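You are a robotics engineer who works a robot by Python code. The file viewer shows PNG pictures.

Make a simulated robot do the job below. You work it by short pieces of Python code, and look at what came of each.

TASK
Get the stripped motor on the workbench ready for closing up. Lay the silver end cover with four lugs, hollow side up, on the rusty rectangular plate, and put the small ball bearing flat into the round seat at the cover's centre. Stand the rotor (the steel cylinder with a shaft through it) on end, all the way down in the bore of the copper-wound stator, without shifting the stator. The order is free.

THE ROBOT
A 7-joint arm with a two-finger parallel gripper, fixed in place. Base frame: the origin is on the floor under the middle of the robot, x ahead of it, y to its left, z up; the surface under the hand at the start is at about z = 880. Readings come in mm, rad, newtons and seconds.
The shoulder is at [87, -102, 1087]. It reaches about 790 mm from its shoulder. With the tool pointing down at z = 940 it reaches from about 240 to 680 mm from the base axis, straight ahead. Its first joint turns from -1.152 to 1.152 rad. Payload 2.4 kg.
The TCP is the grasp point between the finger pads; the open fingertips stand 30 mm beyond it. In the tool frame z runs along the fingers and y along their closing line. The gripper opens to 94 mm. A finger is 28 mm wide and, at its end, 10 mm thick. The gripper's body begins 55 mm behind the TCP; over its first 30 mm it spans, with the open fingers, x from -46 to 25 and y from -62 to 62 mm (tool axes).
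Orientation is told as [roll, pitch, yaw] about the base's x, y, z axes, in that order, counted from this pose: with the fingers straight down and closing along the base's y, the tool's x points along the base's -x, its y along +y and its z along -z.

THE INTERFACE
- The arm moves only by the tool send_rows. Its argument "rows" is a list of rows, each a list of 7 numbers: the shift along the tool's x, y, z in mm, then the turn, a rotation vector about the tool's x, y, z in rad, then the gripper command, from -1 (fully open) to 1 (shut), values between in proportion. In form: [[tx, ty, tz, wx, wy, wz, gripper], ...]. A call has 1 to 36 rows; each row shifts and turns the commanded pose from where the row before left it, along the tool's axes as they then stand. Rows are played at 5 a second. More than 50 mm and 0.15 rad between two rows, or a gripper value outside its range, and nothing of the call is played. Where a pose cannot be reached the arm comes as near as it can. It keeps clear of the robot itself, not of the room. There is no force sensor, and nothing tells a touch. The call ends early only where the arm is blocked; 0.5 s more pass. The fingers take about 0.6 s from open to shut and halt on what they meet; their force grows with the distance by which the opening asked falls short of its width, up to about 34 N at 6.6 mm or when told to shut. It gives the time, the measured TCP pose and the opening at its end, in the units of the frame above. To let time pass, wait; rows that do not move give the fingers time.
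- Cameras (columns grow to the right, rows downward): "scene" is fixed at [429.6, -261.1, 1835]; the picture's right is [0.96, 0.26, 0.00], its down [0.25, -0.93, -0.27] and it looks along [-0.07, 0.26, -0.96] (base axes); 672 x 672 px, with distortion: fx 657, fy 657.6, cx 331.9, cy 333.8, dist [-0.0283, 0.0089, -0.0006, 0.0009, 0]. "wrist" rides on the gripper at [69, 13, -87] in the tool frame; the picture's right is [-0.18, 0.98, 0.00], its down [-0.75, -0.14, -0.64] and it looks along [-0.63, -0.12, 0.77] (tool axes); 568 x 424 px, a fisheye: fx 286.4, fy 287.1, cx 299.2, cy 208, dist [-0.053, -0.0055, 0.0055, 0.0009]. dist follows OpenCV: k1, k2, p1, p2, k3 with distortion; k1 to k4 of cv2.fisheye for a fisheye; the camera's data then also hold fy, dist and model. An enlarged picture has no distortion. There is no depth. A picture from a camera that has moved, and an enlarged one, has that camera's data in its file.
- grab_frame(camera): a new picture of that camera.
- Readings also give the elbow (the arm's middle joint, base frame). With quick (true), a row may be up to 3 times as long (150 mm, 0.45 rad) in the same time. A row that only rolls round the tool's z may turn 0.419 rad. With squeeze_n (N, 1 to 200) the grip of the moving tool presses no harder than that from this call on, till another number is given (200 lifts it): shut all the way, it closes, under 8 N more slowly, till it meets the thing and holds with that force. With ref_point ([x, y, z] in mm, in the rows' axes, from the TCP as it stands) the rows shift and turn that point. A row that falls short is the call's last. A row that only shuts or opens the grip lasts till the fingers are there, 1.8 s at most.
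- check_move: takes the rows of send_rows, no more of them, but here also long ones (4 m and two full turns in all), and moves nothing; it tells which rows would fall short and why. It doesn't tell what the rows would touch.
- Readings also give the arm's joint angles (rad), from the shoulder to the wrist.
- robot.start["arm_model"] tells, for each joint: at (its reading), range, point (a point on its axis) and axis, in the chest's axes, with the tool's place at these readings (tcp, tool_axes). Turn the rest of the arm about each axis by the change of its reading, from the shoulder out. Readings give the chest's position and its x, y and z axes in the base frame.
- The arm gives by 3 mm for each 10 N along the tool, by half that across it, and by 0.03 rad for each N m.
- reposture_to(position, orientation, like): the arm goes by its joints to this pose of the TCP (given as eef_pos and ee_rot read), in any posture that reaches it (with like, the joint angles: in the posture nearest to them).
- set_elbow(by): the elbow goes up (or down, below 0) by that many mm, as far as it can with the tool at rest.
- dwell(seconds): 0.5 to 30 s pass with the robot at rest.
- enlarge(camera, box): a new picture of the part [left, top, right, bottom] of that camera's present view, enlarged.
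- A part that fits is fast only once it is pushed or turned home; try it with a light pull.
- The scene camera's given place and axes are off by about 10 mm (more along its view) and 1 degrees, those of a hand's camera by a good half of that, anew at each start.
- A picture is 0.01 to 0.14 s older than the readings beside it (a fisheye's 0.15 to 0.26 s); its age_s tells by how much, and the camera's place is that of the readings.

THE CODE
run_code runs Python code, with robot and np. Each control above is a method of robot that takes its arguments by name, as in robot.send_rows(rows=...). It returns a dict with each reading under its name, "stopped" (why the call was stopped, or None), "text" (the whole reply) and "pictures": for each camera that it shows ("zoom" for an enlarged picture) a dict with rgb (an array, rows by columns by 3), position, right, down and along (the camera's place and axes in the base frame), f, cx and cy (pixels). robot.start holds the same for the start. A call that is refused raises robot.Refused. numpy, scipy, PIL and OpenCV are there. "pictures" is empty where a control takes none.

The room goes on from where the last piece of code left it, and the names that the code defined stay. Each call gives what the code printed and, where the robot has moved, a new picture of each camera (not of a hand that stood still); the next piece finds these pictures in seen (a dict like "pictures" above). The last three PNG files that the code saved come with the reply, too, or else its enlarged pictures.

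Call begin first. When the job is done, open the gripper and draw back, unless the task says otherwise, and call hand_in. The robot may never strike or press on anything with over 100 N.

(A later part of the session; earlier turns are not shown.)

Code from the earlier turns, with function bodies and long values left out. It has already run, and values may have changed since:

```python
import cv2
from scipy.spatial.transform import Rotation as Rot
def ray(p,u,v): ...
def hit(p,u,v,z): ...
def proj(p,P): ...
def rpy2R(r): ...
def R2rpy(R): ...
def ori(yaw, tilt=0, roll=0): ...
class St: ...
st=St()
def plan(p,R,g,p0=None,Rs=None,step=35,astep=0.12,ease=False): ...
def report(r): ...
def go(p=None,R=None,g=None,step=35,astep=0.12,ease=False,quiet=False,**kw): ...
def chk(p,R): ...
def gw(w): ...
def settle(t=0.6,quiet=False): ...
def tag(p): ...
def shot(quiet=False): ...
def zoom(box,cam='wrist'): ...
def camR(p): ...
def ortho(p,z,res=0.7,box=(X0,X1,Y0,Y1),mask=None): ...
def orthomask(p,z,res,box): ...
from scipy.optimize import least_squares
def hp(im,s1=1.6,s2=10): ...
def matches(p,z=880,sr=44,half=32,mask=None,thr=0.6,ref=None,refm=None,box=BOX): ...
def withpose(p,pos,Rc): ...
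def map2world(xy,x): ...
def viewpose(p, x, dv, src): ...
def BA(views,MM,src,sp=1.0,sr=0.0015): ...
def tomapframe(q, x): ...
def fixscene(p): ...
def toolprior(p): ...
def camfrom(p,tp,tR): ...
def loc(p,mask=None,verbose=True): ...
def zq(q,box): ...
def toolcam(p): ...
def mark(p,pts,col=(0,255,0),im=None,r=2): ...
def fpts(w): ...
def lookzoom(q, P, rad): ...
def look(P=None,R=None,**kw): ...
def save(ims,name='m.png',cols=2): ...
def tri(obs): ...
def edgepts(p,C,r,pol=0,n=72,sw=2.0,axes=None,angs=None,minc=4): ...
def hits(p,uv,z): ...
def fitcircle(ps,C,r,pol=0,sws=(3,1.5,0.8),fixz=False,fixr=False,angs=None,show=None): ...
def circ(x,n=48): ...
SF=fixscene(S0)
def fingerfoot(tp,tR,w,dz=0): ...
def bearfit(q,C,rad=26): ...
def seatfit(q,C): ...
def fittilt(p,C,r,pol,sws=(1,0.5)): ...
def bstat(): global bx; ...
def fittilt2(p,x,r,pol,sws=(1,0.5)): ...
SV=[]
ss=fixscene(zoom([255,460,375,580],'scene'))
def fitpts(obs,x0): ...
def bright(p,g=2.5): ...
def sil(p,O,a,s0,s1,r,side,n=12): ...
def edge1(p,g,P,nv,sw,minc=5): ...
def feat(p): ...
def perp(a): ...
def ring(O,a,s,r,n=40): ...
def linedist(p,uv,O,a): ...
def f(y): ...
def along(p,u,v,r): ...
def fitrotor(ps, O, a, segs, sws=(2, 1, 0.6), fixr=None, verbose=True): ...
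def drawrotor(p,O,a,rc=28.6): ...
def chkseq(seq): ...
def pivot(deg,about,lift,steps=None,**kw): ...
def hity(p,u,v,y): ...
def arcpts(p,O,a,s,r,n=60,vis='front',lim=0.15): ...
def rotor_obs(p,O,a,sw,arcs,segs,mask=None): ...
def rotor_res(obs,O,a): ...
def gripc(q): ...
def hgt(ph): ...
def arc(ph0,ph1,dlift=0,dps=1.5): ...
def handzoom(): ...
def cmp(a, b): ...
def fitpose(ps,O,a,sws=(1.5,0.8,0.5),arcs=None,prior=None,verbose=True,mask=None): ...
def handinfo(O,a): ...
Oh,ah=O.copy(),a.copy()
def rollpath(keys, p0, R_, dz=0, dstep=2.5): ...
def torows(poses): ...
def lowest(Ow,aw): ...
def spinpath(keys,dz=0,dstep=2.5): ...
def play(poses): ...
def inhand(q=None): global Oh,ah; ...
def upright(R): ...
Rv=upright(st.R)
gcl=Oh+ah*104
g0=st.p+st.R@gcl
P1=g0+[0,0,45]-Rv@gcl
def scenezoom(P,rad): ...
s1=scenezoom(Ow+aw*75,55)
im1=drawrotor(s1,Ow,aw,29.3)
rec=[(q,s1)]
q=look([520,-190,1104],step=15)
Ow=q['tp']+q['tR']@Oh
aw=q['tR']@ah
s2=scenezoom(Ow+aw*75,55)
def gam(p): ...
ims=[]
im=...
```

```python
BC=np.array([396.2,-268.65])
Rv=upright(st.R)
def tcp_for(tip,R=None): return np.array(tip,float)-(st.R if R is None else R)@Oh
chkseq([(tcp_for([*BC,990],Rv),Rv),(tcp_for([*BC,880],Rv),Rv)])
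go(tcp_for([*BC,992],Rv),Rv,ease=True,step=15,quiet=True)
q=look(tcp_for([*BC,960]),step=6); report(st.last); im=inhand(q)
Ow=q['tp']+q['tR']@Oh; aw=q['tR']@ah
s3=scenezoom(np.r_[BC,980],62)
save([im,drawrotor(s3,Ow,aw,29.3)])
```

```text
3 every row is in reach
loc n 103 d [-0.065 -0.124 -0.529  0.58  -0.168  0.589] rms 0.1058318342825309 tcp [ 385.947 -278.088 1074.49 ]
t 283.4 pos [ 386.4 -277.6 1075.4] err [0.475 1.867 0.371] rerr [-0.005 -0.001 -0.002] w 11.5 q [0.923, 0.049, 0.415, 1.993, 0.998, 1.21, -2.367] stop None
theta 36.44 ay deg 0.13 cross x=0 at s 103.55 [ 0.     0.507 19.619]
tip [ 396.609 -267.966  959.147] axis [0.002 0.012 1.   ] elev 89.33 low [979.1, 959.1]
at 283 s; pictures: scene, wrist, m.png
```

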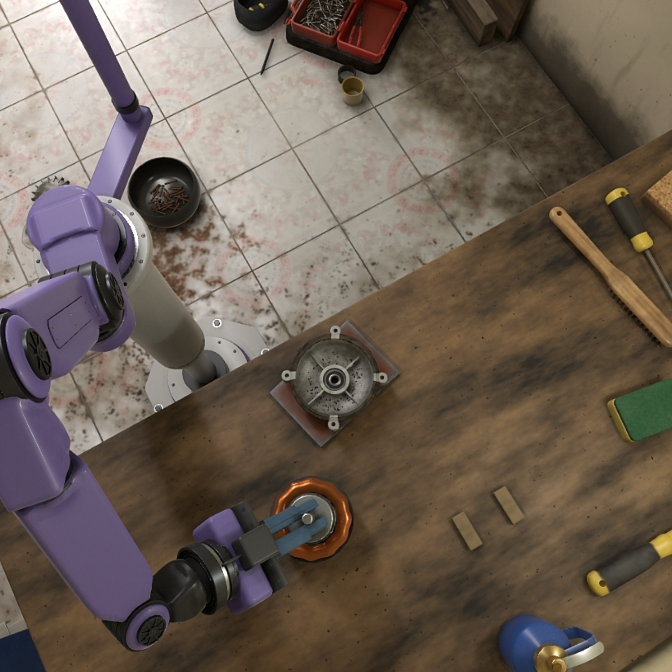

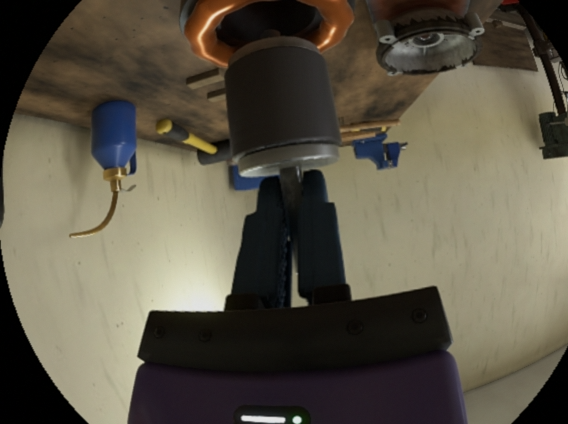

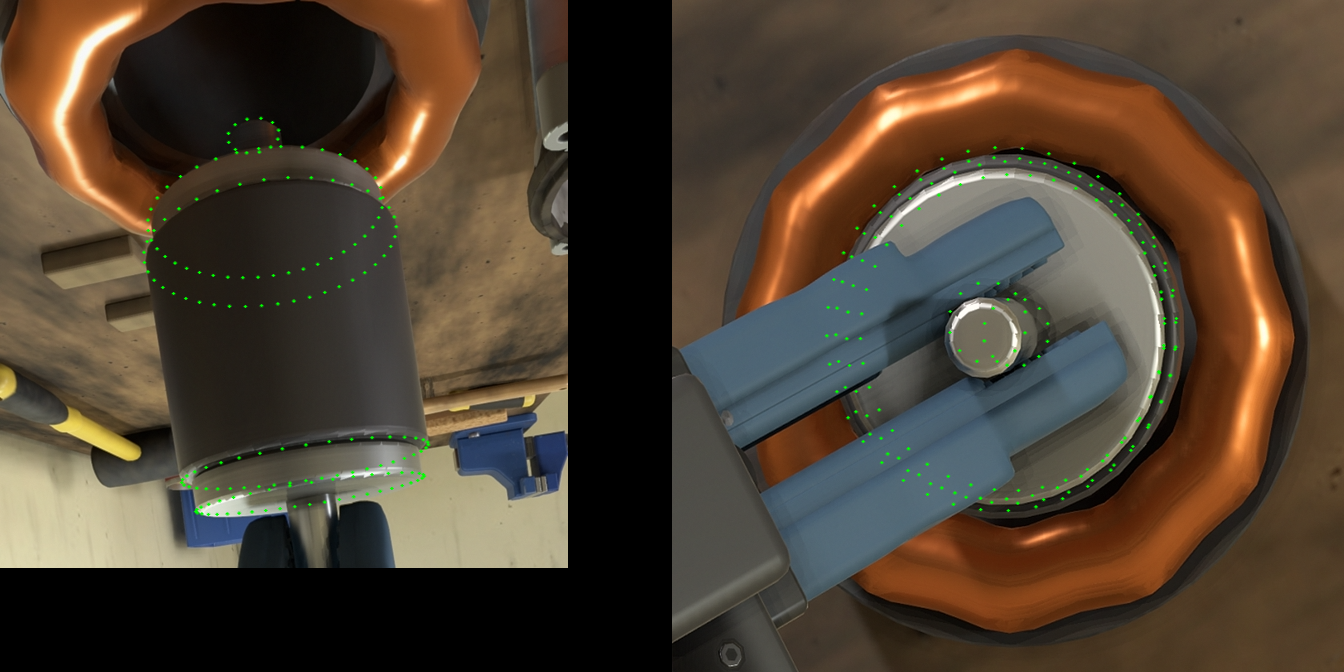

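```python
def fitc2(p,C,r,pol,angs,sws=(1.0,0.6,0.4),minc=4):
    x=np.array([C[0],C[1],r])
    for sw in sws:
        E=edgepts(p,[x[0],x[1],C[2]],x[2],pol,sw=sw,angs=np.radians(angs),minc=minc); H=hits(p,E,C[2])
        s=least_squares(lambda y:np.hypot(H[:,0]-y[0],H[:,1]-y[1])-y[2],x,loss='cauchy',f_scale=0.08); x=s.x
    return np.array([x[0],x[1],C[2],x[2]]),E,np.median(abs(s.fun))
def overhead(Ow,aw,draw=True,p=None):
    p=scenezoom(Ow+aw*90,40) if p is None else p; im=p['rgb'].copy(); out={}
    A1=np.r_[np.arange(-85,170,3.)]; A2=np.arange(0,360,6.)
    for n,s,r,pol,an in [('shaft_in',140.3,4.6,1,A2),('shaft_out',139.3,5.9,0,A2),('ring_in',84.5,25.7,1,A1),('core',76.3,29.2,0,A1)]:
        x,E,m=fitc2(p,Ow+aw*s,r,pol,an); out[n]=x
        print(n,x-[*BC,0,0],len(E),round(m,3))
        for u,v in E: cv2.circle(im,(int(round(u)),int(round(v))),1,(0,255,0),-1)
    return im,out
im,o=overhead(Ow,aw)
im1,o1=overhead(rec[0][0]['tp']+rec[0][0]['tR']@Oh,rec[0][0]['tR']@ah,p=rec[0][1])
im2,o2=overhead(rec[1][0]['tp']+rec[1][0]['tR']@Oh,rec[1][0]['tR']@ah,p=rec[1][1])
for oo,qq in ((o,q),(o1,rec[0][0]),(o2,rec[1][0])):
    a=(oo['shaft_in']+oo['shaft_out'])[:3]/2-(oo['ring_in']+oo['core'])[:3]/2; a/=np.linalg.norm(a); at_=qq['tR'].T@a
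    print('axis',a,'in tool theta',np.degrees(np.arctan2(-at_[2],-at_[0])).round(2),'ay',np.degrees(at_[1]).round(2),'core top in tool',qq['tR'].T@(oo['core'][:3]-qq['tp']),Oh+ah*76.3)
save([im,im1,im2],cols=3)
```

```text
shaft_in [   0.653    2.261 1099.437    4.639] 18 0.155
shaft_out [   0.891    1.29  1098.437    5.959] 32 0.132
ring_in [   0.895    1.551 1043.641   26.298] 37 0.084
core [   1.029    1.624 1035.441   28.343] 73 0.104
shaft_in [ 240.982   54.543 1063.409    4.776] 32 0.087
shaft_out [ 241.274   54.596 1062.409    5.292] 40 0.099
ring_in [ 241.572   54.281 1007.611   25.331] 14 0.03
core [241.976  54.766 999.412  28.895] 60 0.075
shaft_in [ 134.187   90.568 1127.396    4.612] 27 0.113
shaft_out [ 134.346   90.21  1126.396    5.768] 40 0.078
ring_in [ 134.778   90.15  1071.597   25.346] 48 0.033
core [ 134.905   90.17  1063.397   29.394] 79 0.046
axis [-0.003  0.003  1.   ] in tool theta 36.99 ay -0.01 core top in tool [21.688  0.143 36.111] [21.918  0.444 35.804]
axis [-0.011  0.001  1.   ] in tool theta 37.02 ay 0.15 core top in tool [21.901  0.001 35.831] [21.918  0.444 35.804]
axis [-0.01   0.004  1.   ] in tool theta 36.87 ay 0.28 core top in tool [22.145 -0.287 35.505] [21.918  0.444 35.804]
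at 283 s; pictures: none, as the robot has not moved
```

View /workdir/runs/start0/m.png

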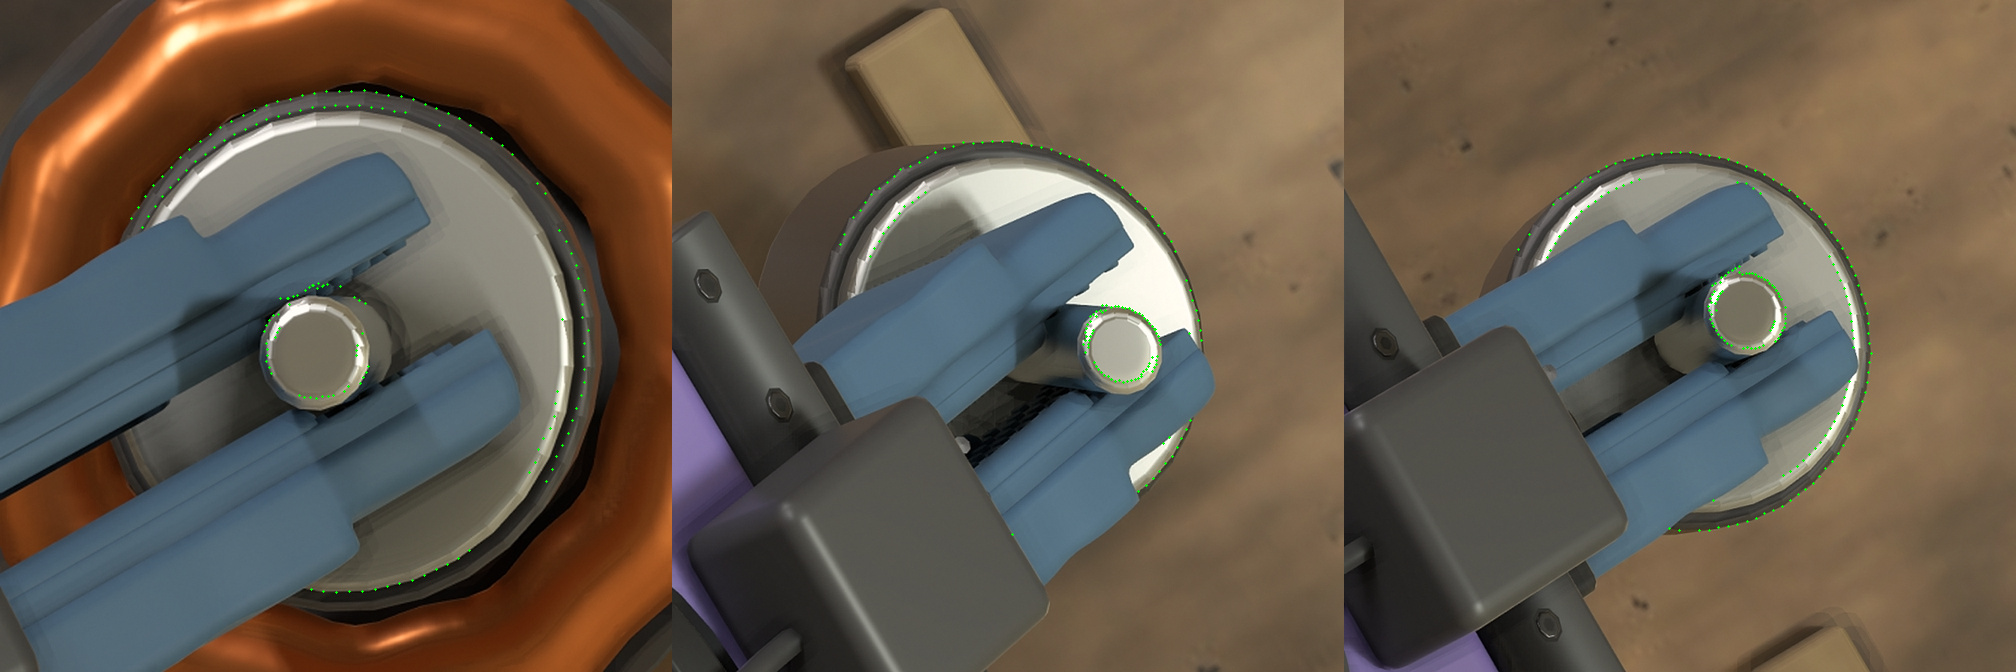

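```python
from scipy.optimize import minimize
def symfit(p,C,r0,r1,angs,rng=2.0):
    g=cv2.GaussianBlur(np.log(p['rgb'].astype(np.float32)+15),(0,0),0.8)
    rr=np.arange(r0,r1,0.06); an=np.radians(angs); U=np.stack([np.cos(an),np.sin(an),0*an],1)
    base=(rr[None,:,None]*U[:,None,:]).reshape(-1,3)
    def prof(c):
        uv=proj(p,base+[c[0],c[1],C[2]]).astype(np.float32).reshape(len(an),len(rr),2)
        I=cv2.remap(g,uv[...,0],uv[...,1],cv2.INTER_CUBIC); d=np.linalg.norm(I[:,2:]-I[:,:-2],axis=2)
        d=d/(np.sqrt((d**2).mean(1,keepdims=True))+0.01); return d.mean(0)
    sc=lambda c:-np.var(prof(c))
    G=[(sc(C[:2]+np.array([dx,dy])),dx,dy) for dx in np.arange(-rng,rng+.01,0.25) for dy in np.arange(-rng,rng+.01,0.25)]
    _,dx,dy=min(G); c0=C[:2]+np.array([dx,dy])
    s=minimize(sc,c0,method='Nelder-Mead',options=dict(initial_simplex=c0+np.array([[0,0],[.15,0],[0,.15]]),xatol=.01,fatol=1e-6))
    pr=prof(s.x); pk=[round(float(rr[i+1]),2) for i in range(1,len(pr)-1) if pr[i]>pr[i-1] and pr[i]>pr[i+1] and pr[i]>0.9]
    return np.r_[s.x,C[2]],pk
def overhead(Ow,aw,p=None,ref=None):
    p=scenezoom(Ow+aw*90,40) if p is None else p; out={}; pts=[]
    A1=np.arange(-95,150,2.); A2=np.arange(0,360,4.)
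    for n,s,r0,r1,an in [('shaft',140.2,3.6,6.8,A2),('ring',84.3,24.3,27.4,A1),('core',76.3,27.9,30.0,A1)]:
        x,pk=symfit(p,Ow+aw*s,r0,r1,an); out[n]=x; print('  ',n,x-[*BC,0],pk)
        if pk: pts.append(circ([*x,pk[-1]],36))
    a=out['shaft']-(out['ring']+out['core'])/2; a/=np.linalg.norm(a); out['a']=a
    return mark(p,np.vstack(pts),r=1),out
ims=[]
for qq,pp in ((q,None),rec[0],rec[1]):
    im,oo=overhead(qq['tp']+qq['tR']@Oh,qq['tR']@ah,p=pp); ims.append(im); at_=qq['tR'].T@oo['a']
    print('axis',oo['a'],'in tool theta',np.degrees(np.arctan2(-at_[2],-at_[0])).round(2),'ay',np.degrees(at_[1]).round(2),'core top in tool',qq['tR'].T@(oo['core']-qq['tp']),Oh+ah*76.3)
save(ims,cols=3)
```

```text
shaft [   2.194    0.816 1099.337] [6.36]
   ring [   1.387    0.46  1043.441] [26.94]
   core [   1.484    0.548 1035.441] [29.4]
axis [0.013 0.005 1.   ] in tool theta 36.26 ay -0.57 core top in tool [21.951 -0.943 35.771] [21.918  0.444 35.804]
   shaft [ 240.834   53.346 1063.309] [5.22, 5.94]
   ring [ 241.181   53.116 1007.411] [27.24]
   core [242.     54.779 999.412] [28.86]
axis [-0.013 -0.01   1.   ] in tool theta 37.53 ay -0.22 core top in tool [21.886 -0.007 35.851] [21.918  0.444 35.804]
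   shaft [ 133.913   89.367 1127.296] [4.56, 5.16, 6.0]
   ring [ 134.763   90.066 1071.397] [26.28, 26.94]
   core [ 135.268   91.61  1063.397] [28.08]
axis [-0.018 -0.025  1.   ] in tool theta 38.37 ay -0.53 core top in tool [21.383  0.481 36.523] [21.918  0.444 35.804]
at 283 s; pictures: none, as the robot has not moved
```

View /workdir/runs/start0/m.png

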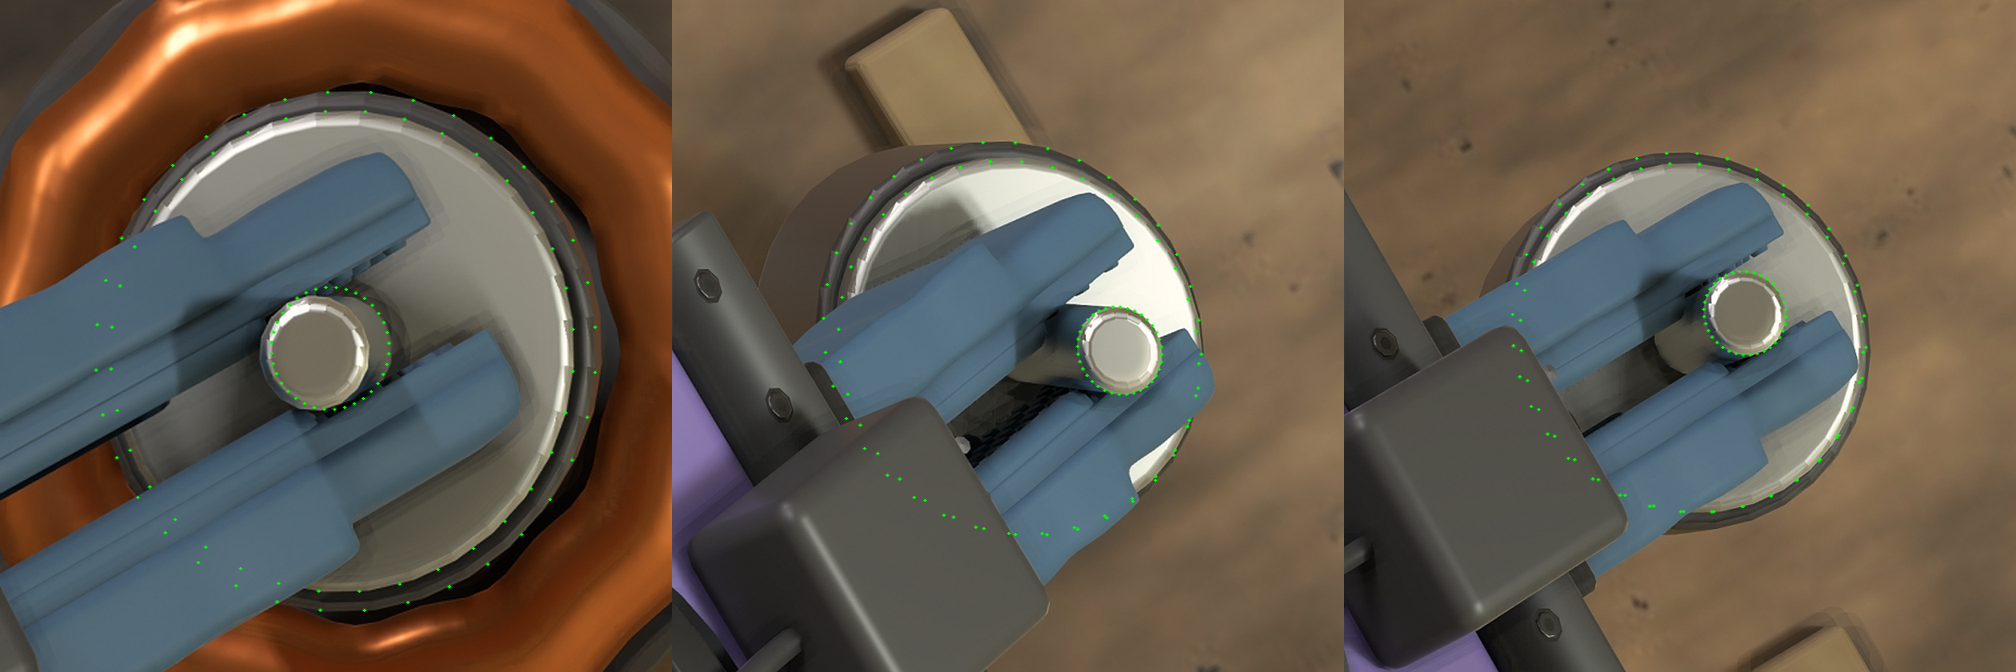

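```python
def overhead(Ow,aw,p=None):
    p=scenezoom(Ow+aw*90,40) if p is None else p; out={}; pts=[]
    A1=np.r_[np.arange(-95,150,2.),np.arange(196,213,2.)]; A2=np.arange(0,360,4.)
    x,pk=symfit(p,Ow+aw*84.3,24.3,27.4,A1); out['ring']=x; print('   ring',x-[*BC,0],pk); d=x-(Ow+aw*84.3); pts.append(circ([*x,26.9],36))
    x,pk=symfit(p,Ow+aw*76.3+d,27.9,30.0,A1,rng=0.25); out['core']=x; print('   core',x-[*BC,0],pk); pts.append(circ([*x,29.3],36))
    x,pk=symfit(p,Ow+aw*140.2+d,3.6,5.6,A2,rng=1.0); out['shaft']=x; print('   shaft',x-[*BC,0],pk); pts.append(circ([*x,4.6],18))
    a=out['shaft']-(out['ring']+out['core'])/2; a/=np.linalg.norm(a); out['a']=a
    m=(out['ring']+out['core'])/2; out['sh']=m-a*53.3
    print('   axis',a*1000,'shoulder off',out['sh']-[*BC,946.5])
    return mark(p,np.vstack(pts),r=1),out
im,oo=overhead(Ow,aw); at_=q['tR'].T@oo['a']; print(np.degrees(np.arctan2(-at_[2],-at_[0])).round(2),np.degrees(at_[1]).round(2))
zz=zq(q,[170,0,370,130])
g=gam(zz); xb,E,m=fitc2(g,np.r_[BC,946.5],29.75,0,np.arange(-70,160,3.),sws=(2,1,0.6),minc=3); print(xb-[*BC,0,0],m,len(E))
im2=mark(g,circ([*BC,946.5,29.75]),r=1)
for u,v in E: cv2.circle(im2,(int(round(u)),int(round(v))),1,(255,0,0),-1)
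save([im,im2])
```

```text
ring [   1.382    0.452 1043.441] [26.94]
   core [   1.489    0.547 1035.441] [29.4]
   shaft [   0.71    -0.178 1099.337] [4.56, 5.1]
   axis [-12.113 -11.314 999.863] shoulder off [ 2.081  1.102 39.648]
37.93 -0.24
[ -0.323   0.746 946.5    29.82 ] 0.05975752424517289 54
at 283 s; pictures: m.png
```

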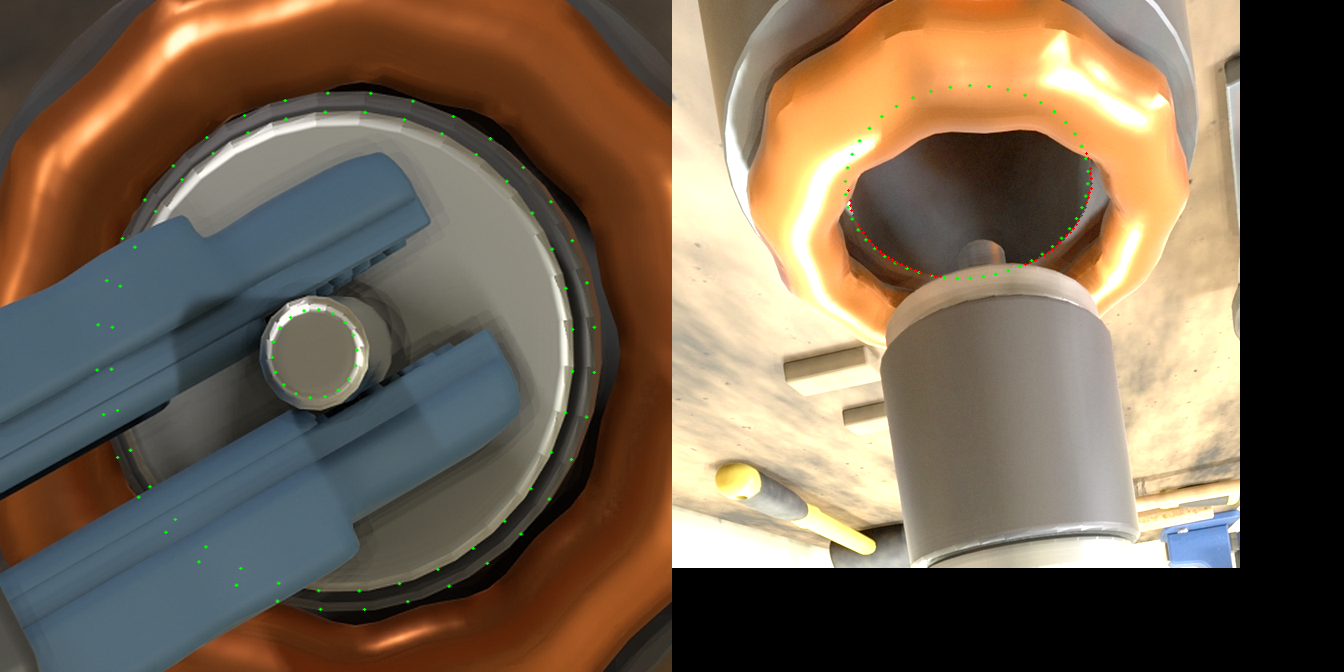

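```python
ah=q['tR'].T@oo['a']; Oh=q['tR'].T@(oo['sh']-oo['a']*27-q['tp']); print(Oh,ah)
def correct(oo,dz,tilt=1.0,gain=1.0):
    a=oo['a']; v=np.cross(a,[0,0,1.])*tilt; Q=Rot.from_rotvec(v).as_matrix()
    sh=st.p+st.R@(Oh+ah*27); R=Q@st.R
    off=oo['sh']-[*BC,0]
    return sh+[-off[0]*gain,-off[1]*gain,dz]-R@(Oh+ah*27),R
def measure():
    global q,oo
    q=look(); report(st.last); im,oo=overhead(q['tp']+q['tR']@Oh,q['tR']@ah); print('   wrist-based shoulder',q['tp']+q['tR']@(Oh+ah*27)-[*BC,946.5],'axis',q['tR']@ah*1000); return im
P,R=correct(oo,-12); go(P,R,step=4,quiet=True); i1=measure()
P,R=correct(oo,-12); go(P,R,step=4,quiet=True); i2=measure()
save([i1,i2])
```

```text
[82.134 -0.621 82.671] [-0.789 -0.004 -0.615]
loc n 95 d [ 0.156  0.248  0.683  0.938 -0.763 -0.543] rms 0.10031357863688442 tcp [ 385.677 -278.993 1062.49 ]
t 284.9 pos [ 385.6 -279.6 1061.7] err [ 0.685 -0.031 -1.588] rerr [0.    0.002 0.002] w 11.5 q [0.92, 0.051, 0.44, 2.0, 0.995, 1.183, -2.384] stop None
   ring [   0.19    -0.462 1031.205] [26.88]
   core [   0.155   -0.426 1023.205] [29.4]
   shaft [   0.939   -1.287 1087.105] [5.16]
   axis [ 12.793 -14.081 999.819] shoulder off [-0.51   0.307 27.415]
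   wrist-based shoulder [ 0.509 -0.411 27.406] axis [  2.519  -4.335 999.987]
loc n 98 d [ 0.042 -0.994  0.03   0.268 -0.171 -0.749] rms 0.10840805567353182 tcp [ 385.107 -276.919 1050.486]
t 286.9 pos [ 385.3 -275.8 1051. ] err [ 1.008  2.828 -0.268] rerr [0.005 0.001 0.002] w 11.5 q [0.916, 0.054, 0.459, 2.026, 1.021, 1.152, -2.443] stop None
   ring [   0.097    1.467 1019.251] [26.88]
   core [   0.187    1.414 1011.251] [29.4]
   shaft [   0.092    1.266 1075.146] [5.16]
   axis [ -0.839  -2.918 999.995] shoulder off [ 0.187  1.596 15.451]
   wrist-based shoulder [ 1.115  0.719 15.455] axis [-10.803   6.361 999.921]
at 287 s; pictures: scene, wrist, m.png
```

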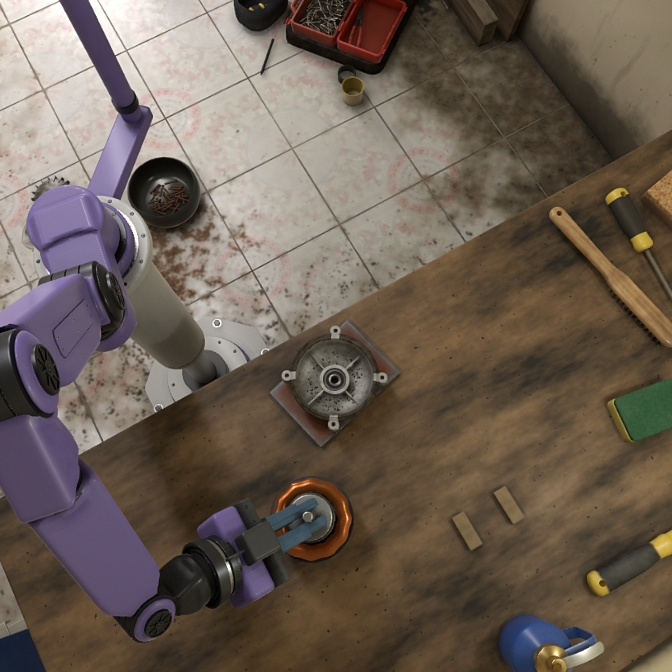

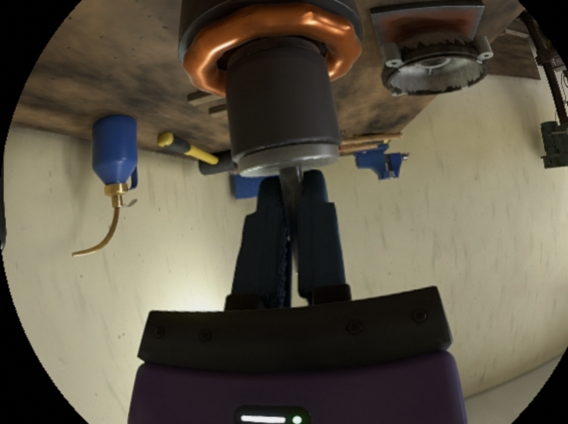

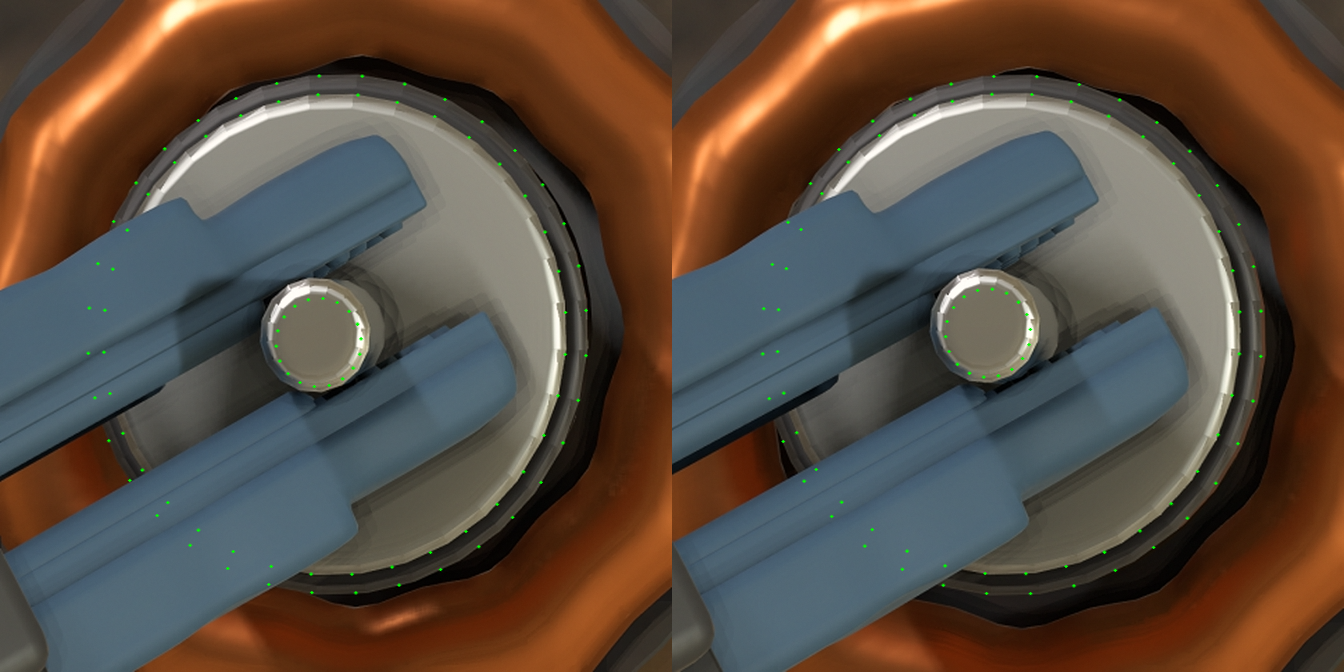

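```python
def shaftfit(p,C,rng=1.5):
    g=cv2.GaussianBlur(np.log(p['rgb'].astype(np.float32).mean(2)+15),(0,0),0.8)
    an=np.radians(np.arange(0,360,4.)); U=np.stack([np.cos(an),np.sin(an),0*an],1)
    def val(c,r,dz=0):
        uv=proj(p,np.array([c[0],c[1],C[2]+dz])+r*U).astype(np.float32); return cv2.remap(g,uv[None,:,0],uv[None,:,1],cv2.INTER_CUBIC)[0]
    def sc(c):
        flat=np.stack([val(c,r) for r in (3.9,4.15,4.35)]); e=np.minimum(np.abs(val(c,4.75)-val(c,4.4)),0.25).mean()
        out=np.minimum(np.abs(val(c,6.15,-1)-val(c,5.8,-1)),0.4).mean()
        return -(e+out)+2*np.abs(flat-np.median(flat)).mean()
    G=[(sc(C[:2]+np.array([dx,dy])),dx,dy) for dx in np.arange(-rng,rng+.01,0.15) for dy in np.arange(-rng,rng+.01,0.15)]
    _,dx,dy=min(G); c0=C[:2]+np.array([dx,dy])
    s=minimize(sc,c0,method='Nelder-Mead',options=dict(initial_simplex=c0+np.array([[0,0],[.1,0],[0,.1]]),xatol=.01,fatol=1e-6))
    return np.r_[s.x,C[2]]
def overhead(Ow,aw,p=None):
    p=scenezoom(Ow+aw*90,40) if p is None else p; out={}; pts=[]
    A1=np.r_[np.arange(-95,150,2.),np.arange(196,213,2.)]
    x,pk=symfit(p,Ow+aw*84.3,24.3,27.4,A1); out['ring']=x; print('   ring',x-[*BC,0],pk); d=x-(Ow+aw*84.3); pts.append(circ([*x,26.9],36))
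    x,pk=symfit(p,Ow+aw*76.3+d,27.9,30.0,A1,rng=0.25); out['core']=x; print('   core',x-[*BC,0],pk); pts.append(circ([*x,29.3],36))
    x=shaftfit(p,Ow+aw*140.2+d); out['shaft']=x; print('   shaft',x-[*BC,0]); pts.append(circ([*x,4.56],14)); pts.append(circ([*x[:2],x[2]-1,5.97],14))
    a=out['shaft']-(out['ring']+out['core'])/2; a/=np.linalg.norm(a); out['a']=a
    m=(out['ring']+out['core'])/2; out['sh']=m-a*53.3
    print('   axis',a*1000,'shoulder off',out['sh']-[*BC,946.5])
    return mark(p,np.vstack(pts),r=0.8),out
im,oo=overhead(q['tp']+q['tR']@Oh,q['tR']@ah)
at_=q['tR'].T@oo['a']; print(np.degrees(np.arctan2(-at_[2],-at_[0])).round(2),np.degrees(at_[1]).round(2))
save([cv2.resize(im[200:460,180:440],None,fx=3,fy=3,interpolation=cv2.INTER_CUBIC)])
```

```text
ring [   0.097    1.467 1019.251] [26.88]
   core [   0.181    1.416 1011.251] [29.4]
   shaft [  -0.436    1.85  1075.146]
   axis [ -9.595   6.813 999.931] shoulder off [ 0.65   1.078 15.455]
37.86 -0.27
at 287 s; pictures: m.png
```

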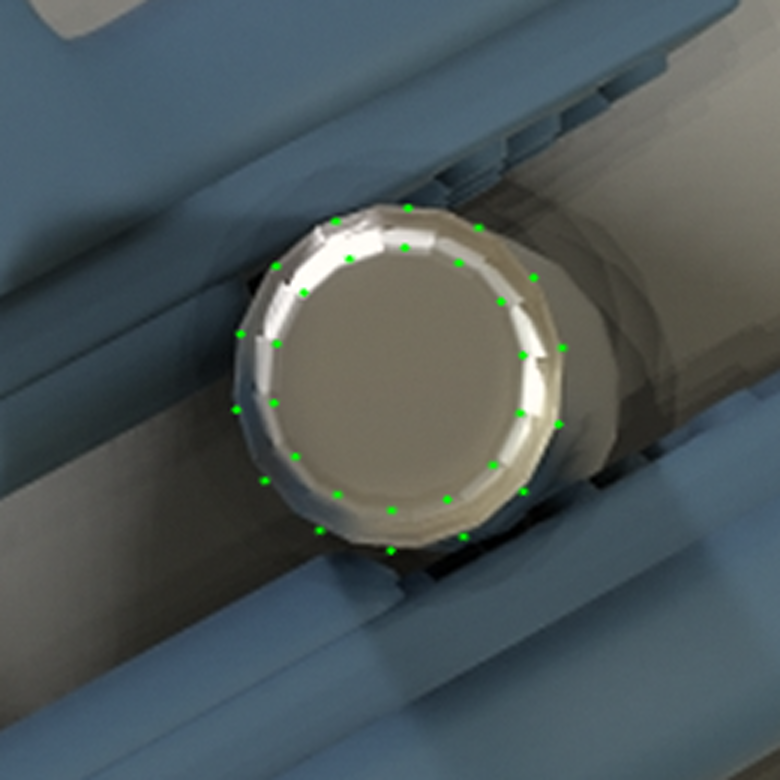

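```python
ah=q['tR'].T@oo['a']; Oh=q['tR'].T@(oo['sh']-oo['a']*27-q['tp'])
P,R=correct(oo,-6); go(P,R,step=2,quiet=True); i1=measure()
P,R=correct(oo,-5.5,tilt=0.5); go(P,R,step=2,quiet=True); i2=measure()
save([i1,i2])
```

```text
loc n 87 d [ 0.255 -0.424  0.485  0.019 -0.716 -0.448] rms 0.09383831411267587 tcp [ 385.445 -278.828 1044.645]
t 288.8 pos [ 385.2 -278.3 1044.6] err [ 0.708  2.01  -0.714] rerr [ 0.002 -0.001  0.003] w 11.5 q [0.918, 0.054, 0.482, 2.018, 1.021, 1.148, -2.45] stop None
   ring [   0.341   -0.413 1013.372] [26.94]
   core [   0.446   -0.397 1005.372] [29.4]
   shaft [   0.145   -0.321 1069.272]
   axis [ -4.153   1.4   999.99 ] shoulder off [ 0.615 -0.48   9.573]
   wrist-based shoulder [ 0.338 -0.441  9.572] axis [ -2.311   2.487 999.994]
loc n 84 d [-0.184 -0.493  0.427  0.019 -0.572 -0.703] rms 0.0983949896314586 tcp [ 385.103 -277.831 1038.58 ]
t 290.6 pos [ 385.4 -277.4 1038.2] err [ 1.339  2.492 -1.63 ] rerr [ 0.001 -0.003  0.003] w 11.5 q [0.916, 0.056, 0.494, 2.026, 1.028, 1.138, -2.47] stop None
   ring [  -0.258    0.604 1007.316] [26.88]
   core [ -0.179   0.609 999.316] [29.4]
   shaft [  -0.454    0.699 1063.216]
   axis [ -3.937   1.533 999.991] shoulder off [-0.009  0.525  3.517]
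   wrist-based shoulder [0.096 0.531 3.517] axis [ -3.502   2.833 999.99 ]
at 291 s; pictures: scene, wrist, m.png
```

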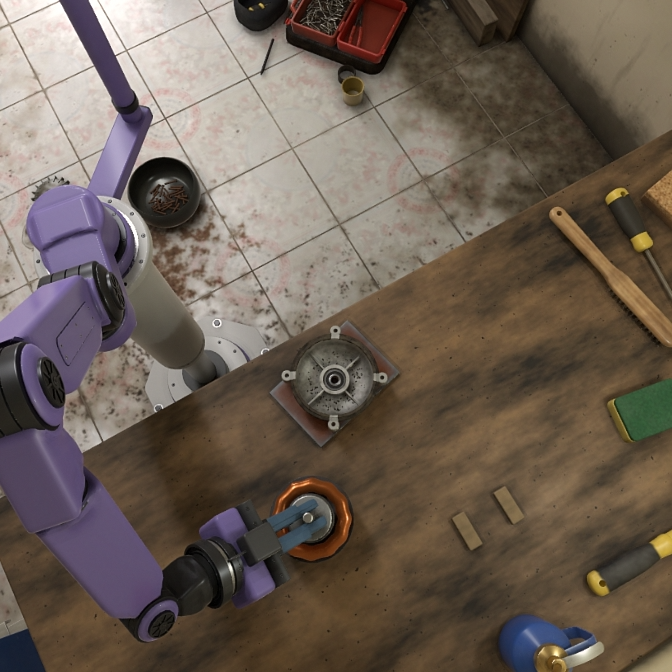

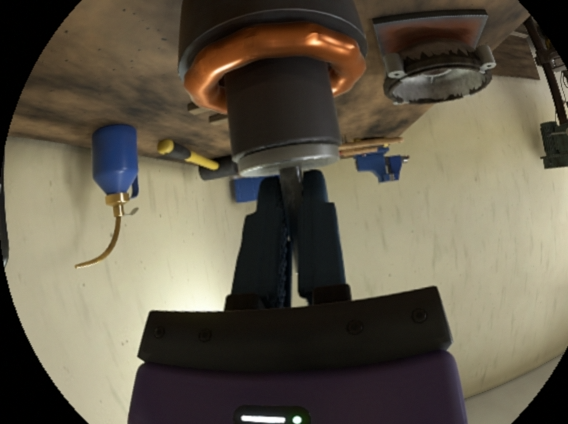

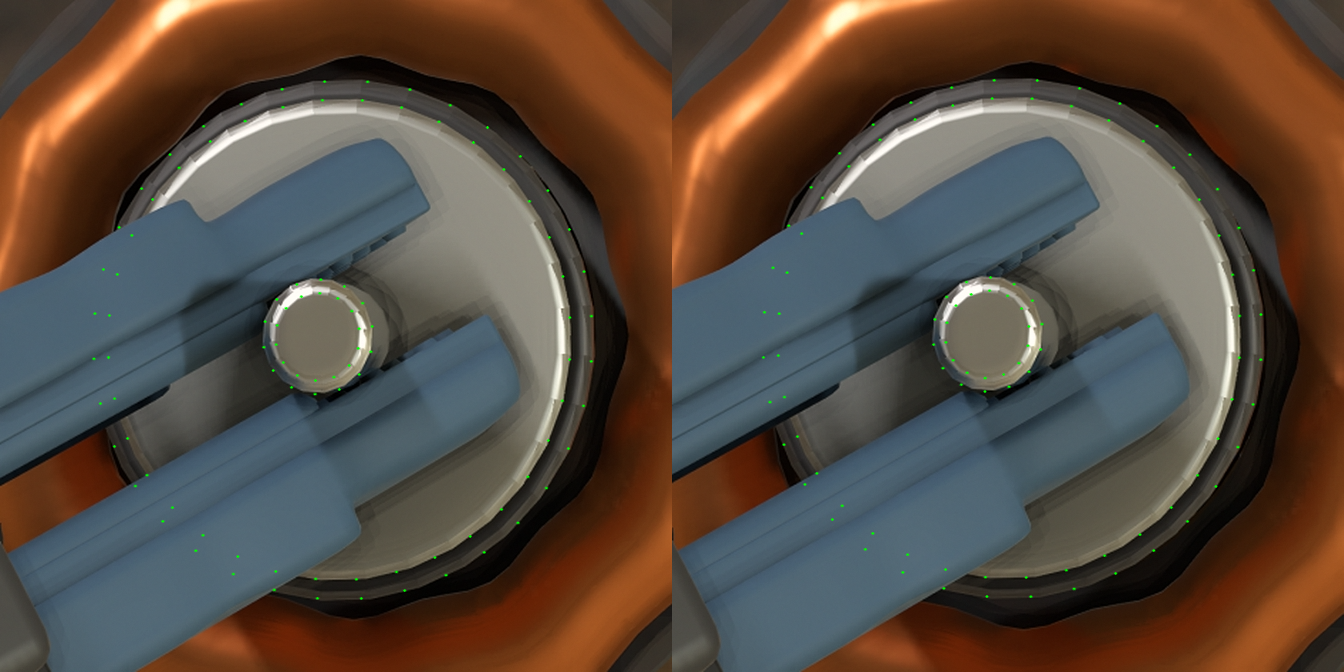

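```python
go(st.p+[0,-0.4,-2.5],step=1.3,quiet=True); i1=measure()
save([i1])
```

```text
loc n 89 d [-0.099 -1.089 -0.069  0.246 -0.551 -1.365] rms 0.12123355813479589 tcp [ 384.763 -278.443 1036.322]
t 292.2 pos [ 385.4 -277.2 1037.5] err [1.339 3.092 0.17 ] rerr [ 0.001 -0.003  0.003] w 11.5 q [0.916, 0.056, 0.503, 2.025, 1.031, 1.134, -2.477] stop None
   ring [  -0.127    0.055 1005.046] [26.88]
   core [ -0.018   0.066 997.046] [29.4]
   shaft [  -0.312    0.14  1060.946]
   axis [ -3.989   1.336 999.991] shoulder off [ 0.14  -0.011  1.247]
   wrist-based shoulder [-0.363 -0.056  1.247] axis [ -2.127   2.515 999.995]
at 292 s; pictures: scene, wrist, m.png
```

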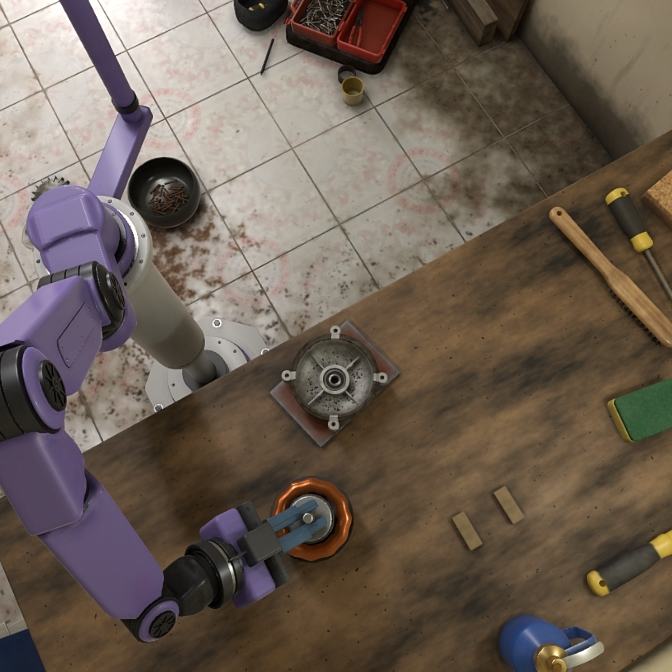

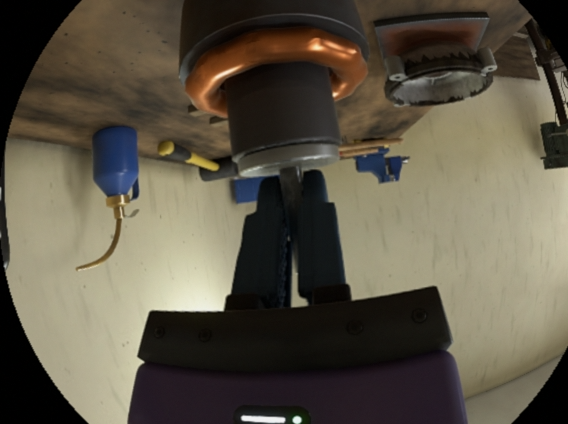

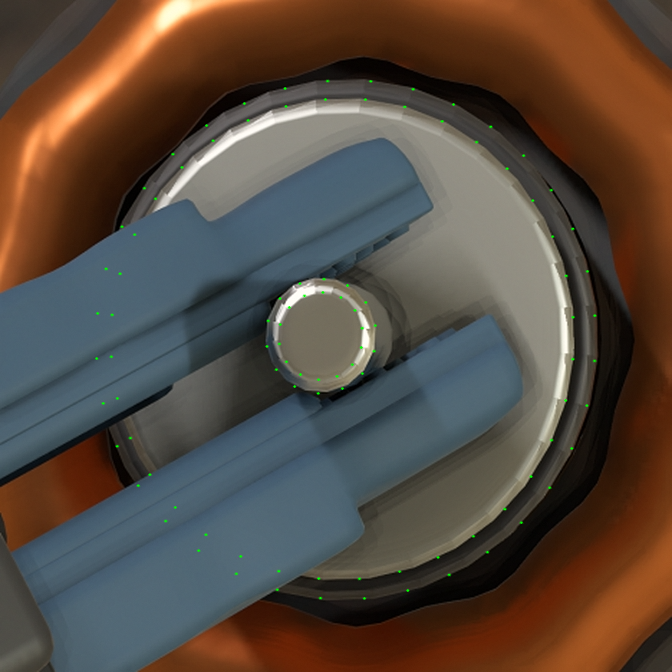

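```python
go(st.p+[0,0,-4],step=1.0,quiet=True); i1=measure(); print('cmd z',st.p[2])
save([i1])
```

```text
loc n 85 d [ 0.226 -0.038  0.269 -0.198 -0.026  0.496] rms 0.10295332445890451 tcp [ 384.474 -278.477 1035.429]
t 293.7 pos [ 384.5 -279.3 1034.9] err [0.439 0.992 1.57 ] rerr [ 0.006 -0.009 -0.001] w 11.5 q [0.918, 0.058, 0.506, 2.026, 1.035, 1.138, -2.482] stop None
   ring [  -0.696   -0.035 1004.253] [26.94]
   core [ -0.595   0.001 996.253] [29.4]
   shaft [  -1.081   -0.219 1060.151]
   axis [ -7.267  -3.368 999.968] shoulder off [-0.258  0.162  0.454]
   wrist-based shoulder [-0.212  0.304  0.454] axis [ -6.862  -2.194 999.974]
cmd z 1033.3297049157486
at 294 s; pictures: scene, wrist, m.png
```

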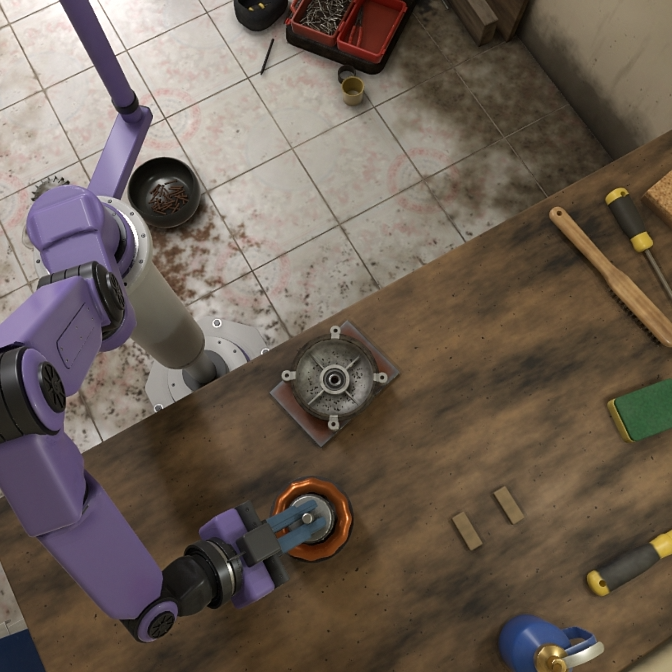

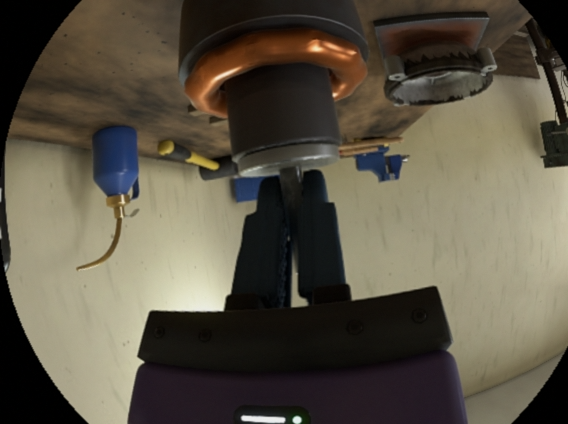

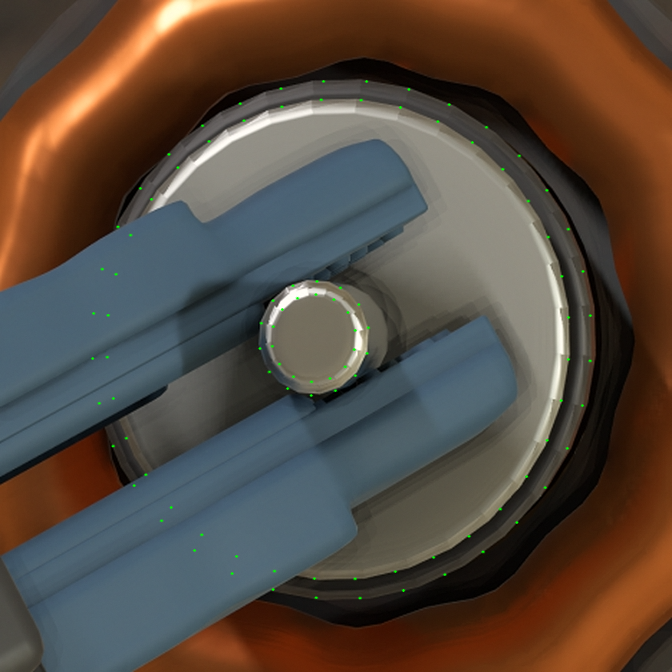

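```python
def statorshift():
    p=fixscene(zoom([255,460,375,580],'scene'))
    A=cv2.cvtColor(ss['rgb'],cv2.COLOR_RGB2HSV);B=cv2.cvtColor(p['rgb'],cv2.COLOR_RGB2HSV)
    out=[]
    for im in (ss,p):
        x,E,m=fitc2(im,np.r_[BC,946.5],54.4,1,np.arange(-90,140,2.),sws=(1.5,0.8,0.5),minc=3); out.append(x)
    print('stator shift',(out[1]-out[0])[[0,1,3]],'outer centre - BC',out[0][:2]-BC); return p
statorshift()
go(st.p+[0.3,-0.2,1.3],quiet=True); i1=measure(); print('cmd z',st.p[2])
```

```text
stator shift [0.016 0.034 0.008] outer centre - BC [ 0.021 -0.091]
loc n 87 d [ 0.236  0.413  0.362  0.237 -0.205 -0.301] rms 0.11875988029703359 tcp [ 384.556 -278.683 1035.531]
t 294.7 pos [ 384.9 -279.3 1034.8] err [0.539 1.192 0.17 ] rerr [ 0.007 -0.004  0.001] w 11.5 q [0.916, 0.058, 0.506, 2.023, 1.031, 1.138, -2.475] stop None
   ring [  -0.431   -0.052 1004.314] [26.88]
   core [ -0.353   0.01  996.314] [29.4]
   shaft [  -0.56    -0.262 1060.213]
   axis [ -2.808  -4.029 999.988] shoulder off [-0.242  0.194  0.514]
   wrist-based shoulder [-0.517  0.159  0.514] axis [ -2.556  -2.81  999.993]
cmd z 1034.6297049157486
at 295 s; pictures: scene, wrist, 505_zoom.png, 509_zoom.png
```

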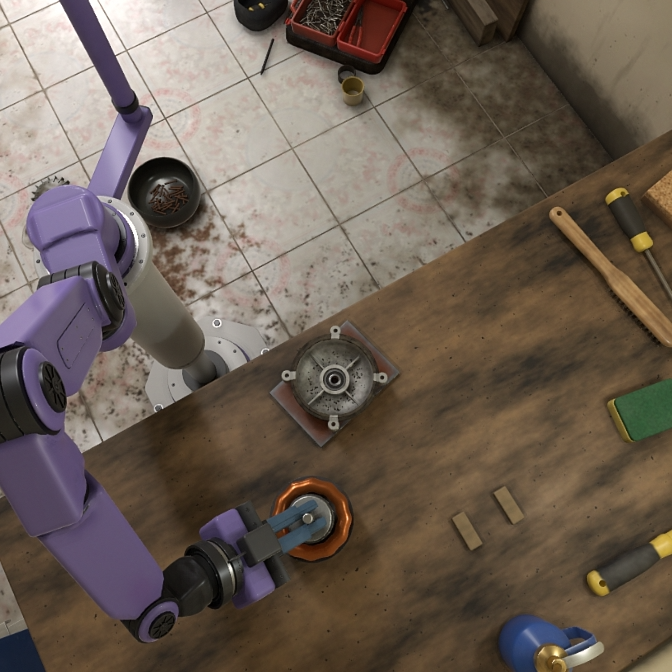

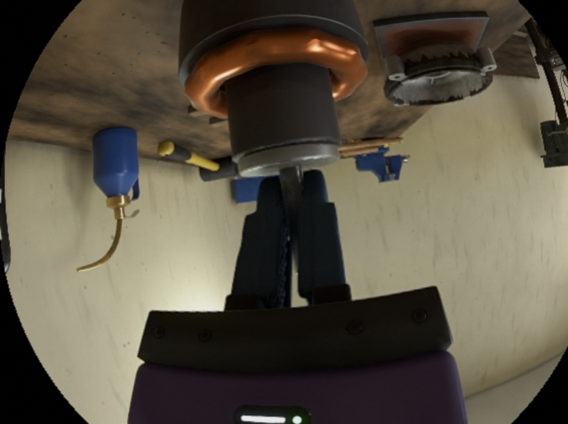

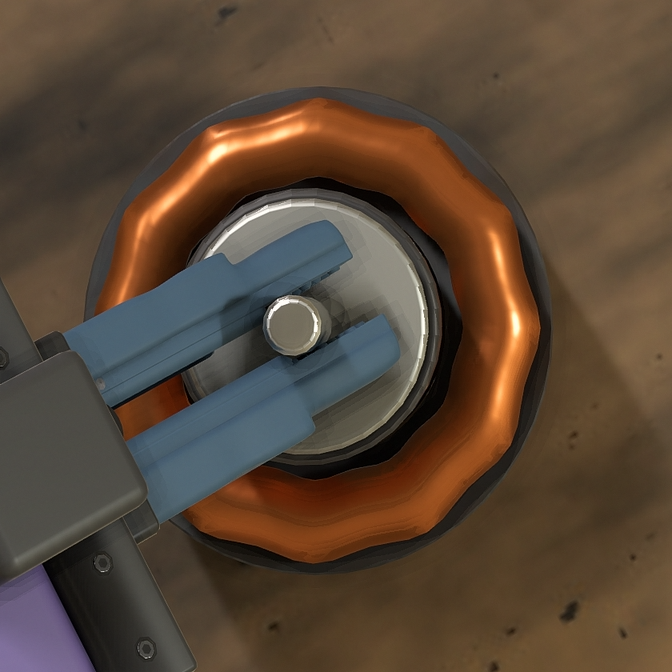

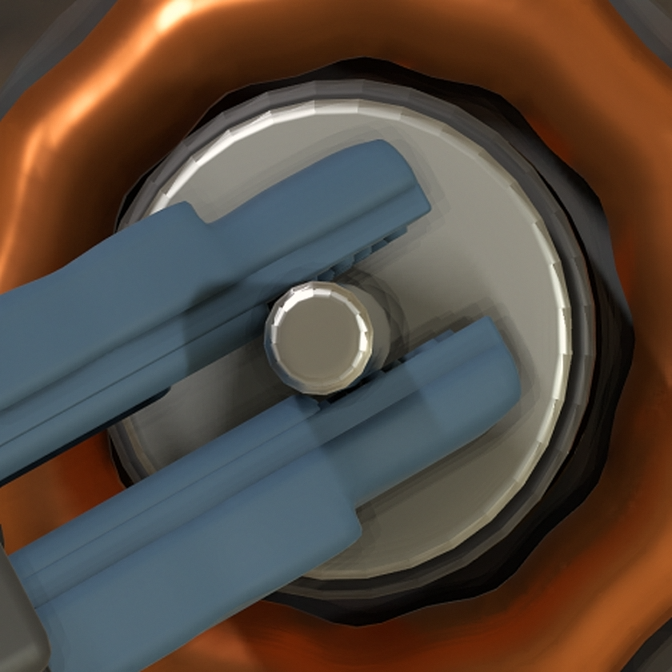

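```python
BC=BC+np.array([0.02,-0.07])
for k in range(4):
    off=oo['sh'][:2]-BC; d=-off/np.linalg.norm(off)*0.5
    go(st.p+[d[0],d[1],0.3 if k==0 else 0],quiet=True); i1=measure()
    if oo['sh'][2]-946.5<-0.2 or np.linalg.norm(oo['sh'][:2]-BC)<0.12: break
save([i1])
```

```text
loc n 90 d [ 0.083  0.426 -0.093  0.566 -0.077  0.232] rms 0.12356533710811043 tcp [ 384.748 -278.85  1035.536]
t 295.9 pos [ 385.3 -279.3 1035.8] err [0.587 1.547 0.87 ] rerr [ 0.008 -0.001  0.001] w 11.5 q [0.918, 0.056, 0.51, 2.018, 1.028, 1.14, -2.471] stop None
   ring [  -0.318   -0.127 1004.316] [26.88]
   core [ -0.274  -0.046 996.316] [29.4]
   shaft [  -0.292   -0.526 1060.215]
   axis [  0.065  -7.338 999.973] shoulder off [-0.3    0.304  0.517]
   wrist-based shoulder [-0.589  0.301  0.517] axis [  0.051  -5.353 999.986]
loc n 85 d [ 0.115  0.394 -0.095  0.585 -0.053  0.207] rms 0.10335456827234685 tcp [ 384.779 -278.881 1035.53 ]
t 296.8 pos [ 385.3 -279.3 1035.8] err [0.236 1.903 0.87 ] rerr [ 0.008 -0.001  0.001] w 11.5 q [0.918, 0.058, 0.51, 2.018, 1.028, 1.14, -2.471] stop None
   ring [  -0.248   -0.181 1004.309] [26.94]
   core [ -0.204  -0.102 996.309] [29.46]
   shaft [  -0.216   -0.583 1060.208]
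   axis [  0.161  -7.364 999.973] shoulder off [-0.234  0.251  0.51 ]
   wrist-based shoulder [-0.56   0.266  0.51 ] axis [  0.079  -5.313 999.986]
loc n 82 d [-0.606  0.512  0.397  0.507 -0.532 -0.186] rms 0.10388456604496696 tcp [ 386.081 -278.919 1033.397]
t 298.2 pos [ 386.9 -279.7 1032.7] err [ 1.495  1.869 -2.23 ] rerr [0.005 0.004 0.003] w 11.5 q [0.915, 0.056, 0.515, 2.016, 1.026, 1.134, -2.47] stop None
   ring [   0.544   -0.298 1002.092] [26.94]
   core [  0.49   -0.278 994.092] [29.4]
   shaft [   0.842   -0.479 1057.992]
   axis [  5.42   -3.187 999.98 ] shoulder off [ 0.229 -0.118 -1.707]
   wrist-based shoulder [ 0.374 -0.114 -1.707] axis [  4.08   -1.278 999.991]
at 298 s; pictures: scene, wrist, m.png
```

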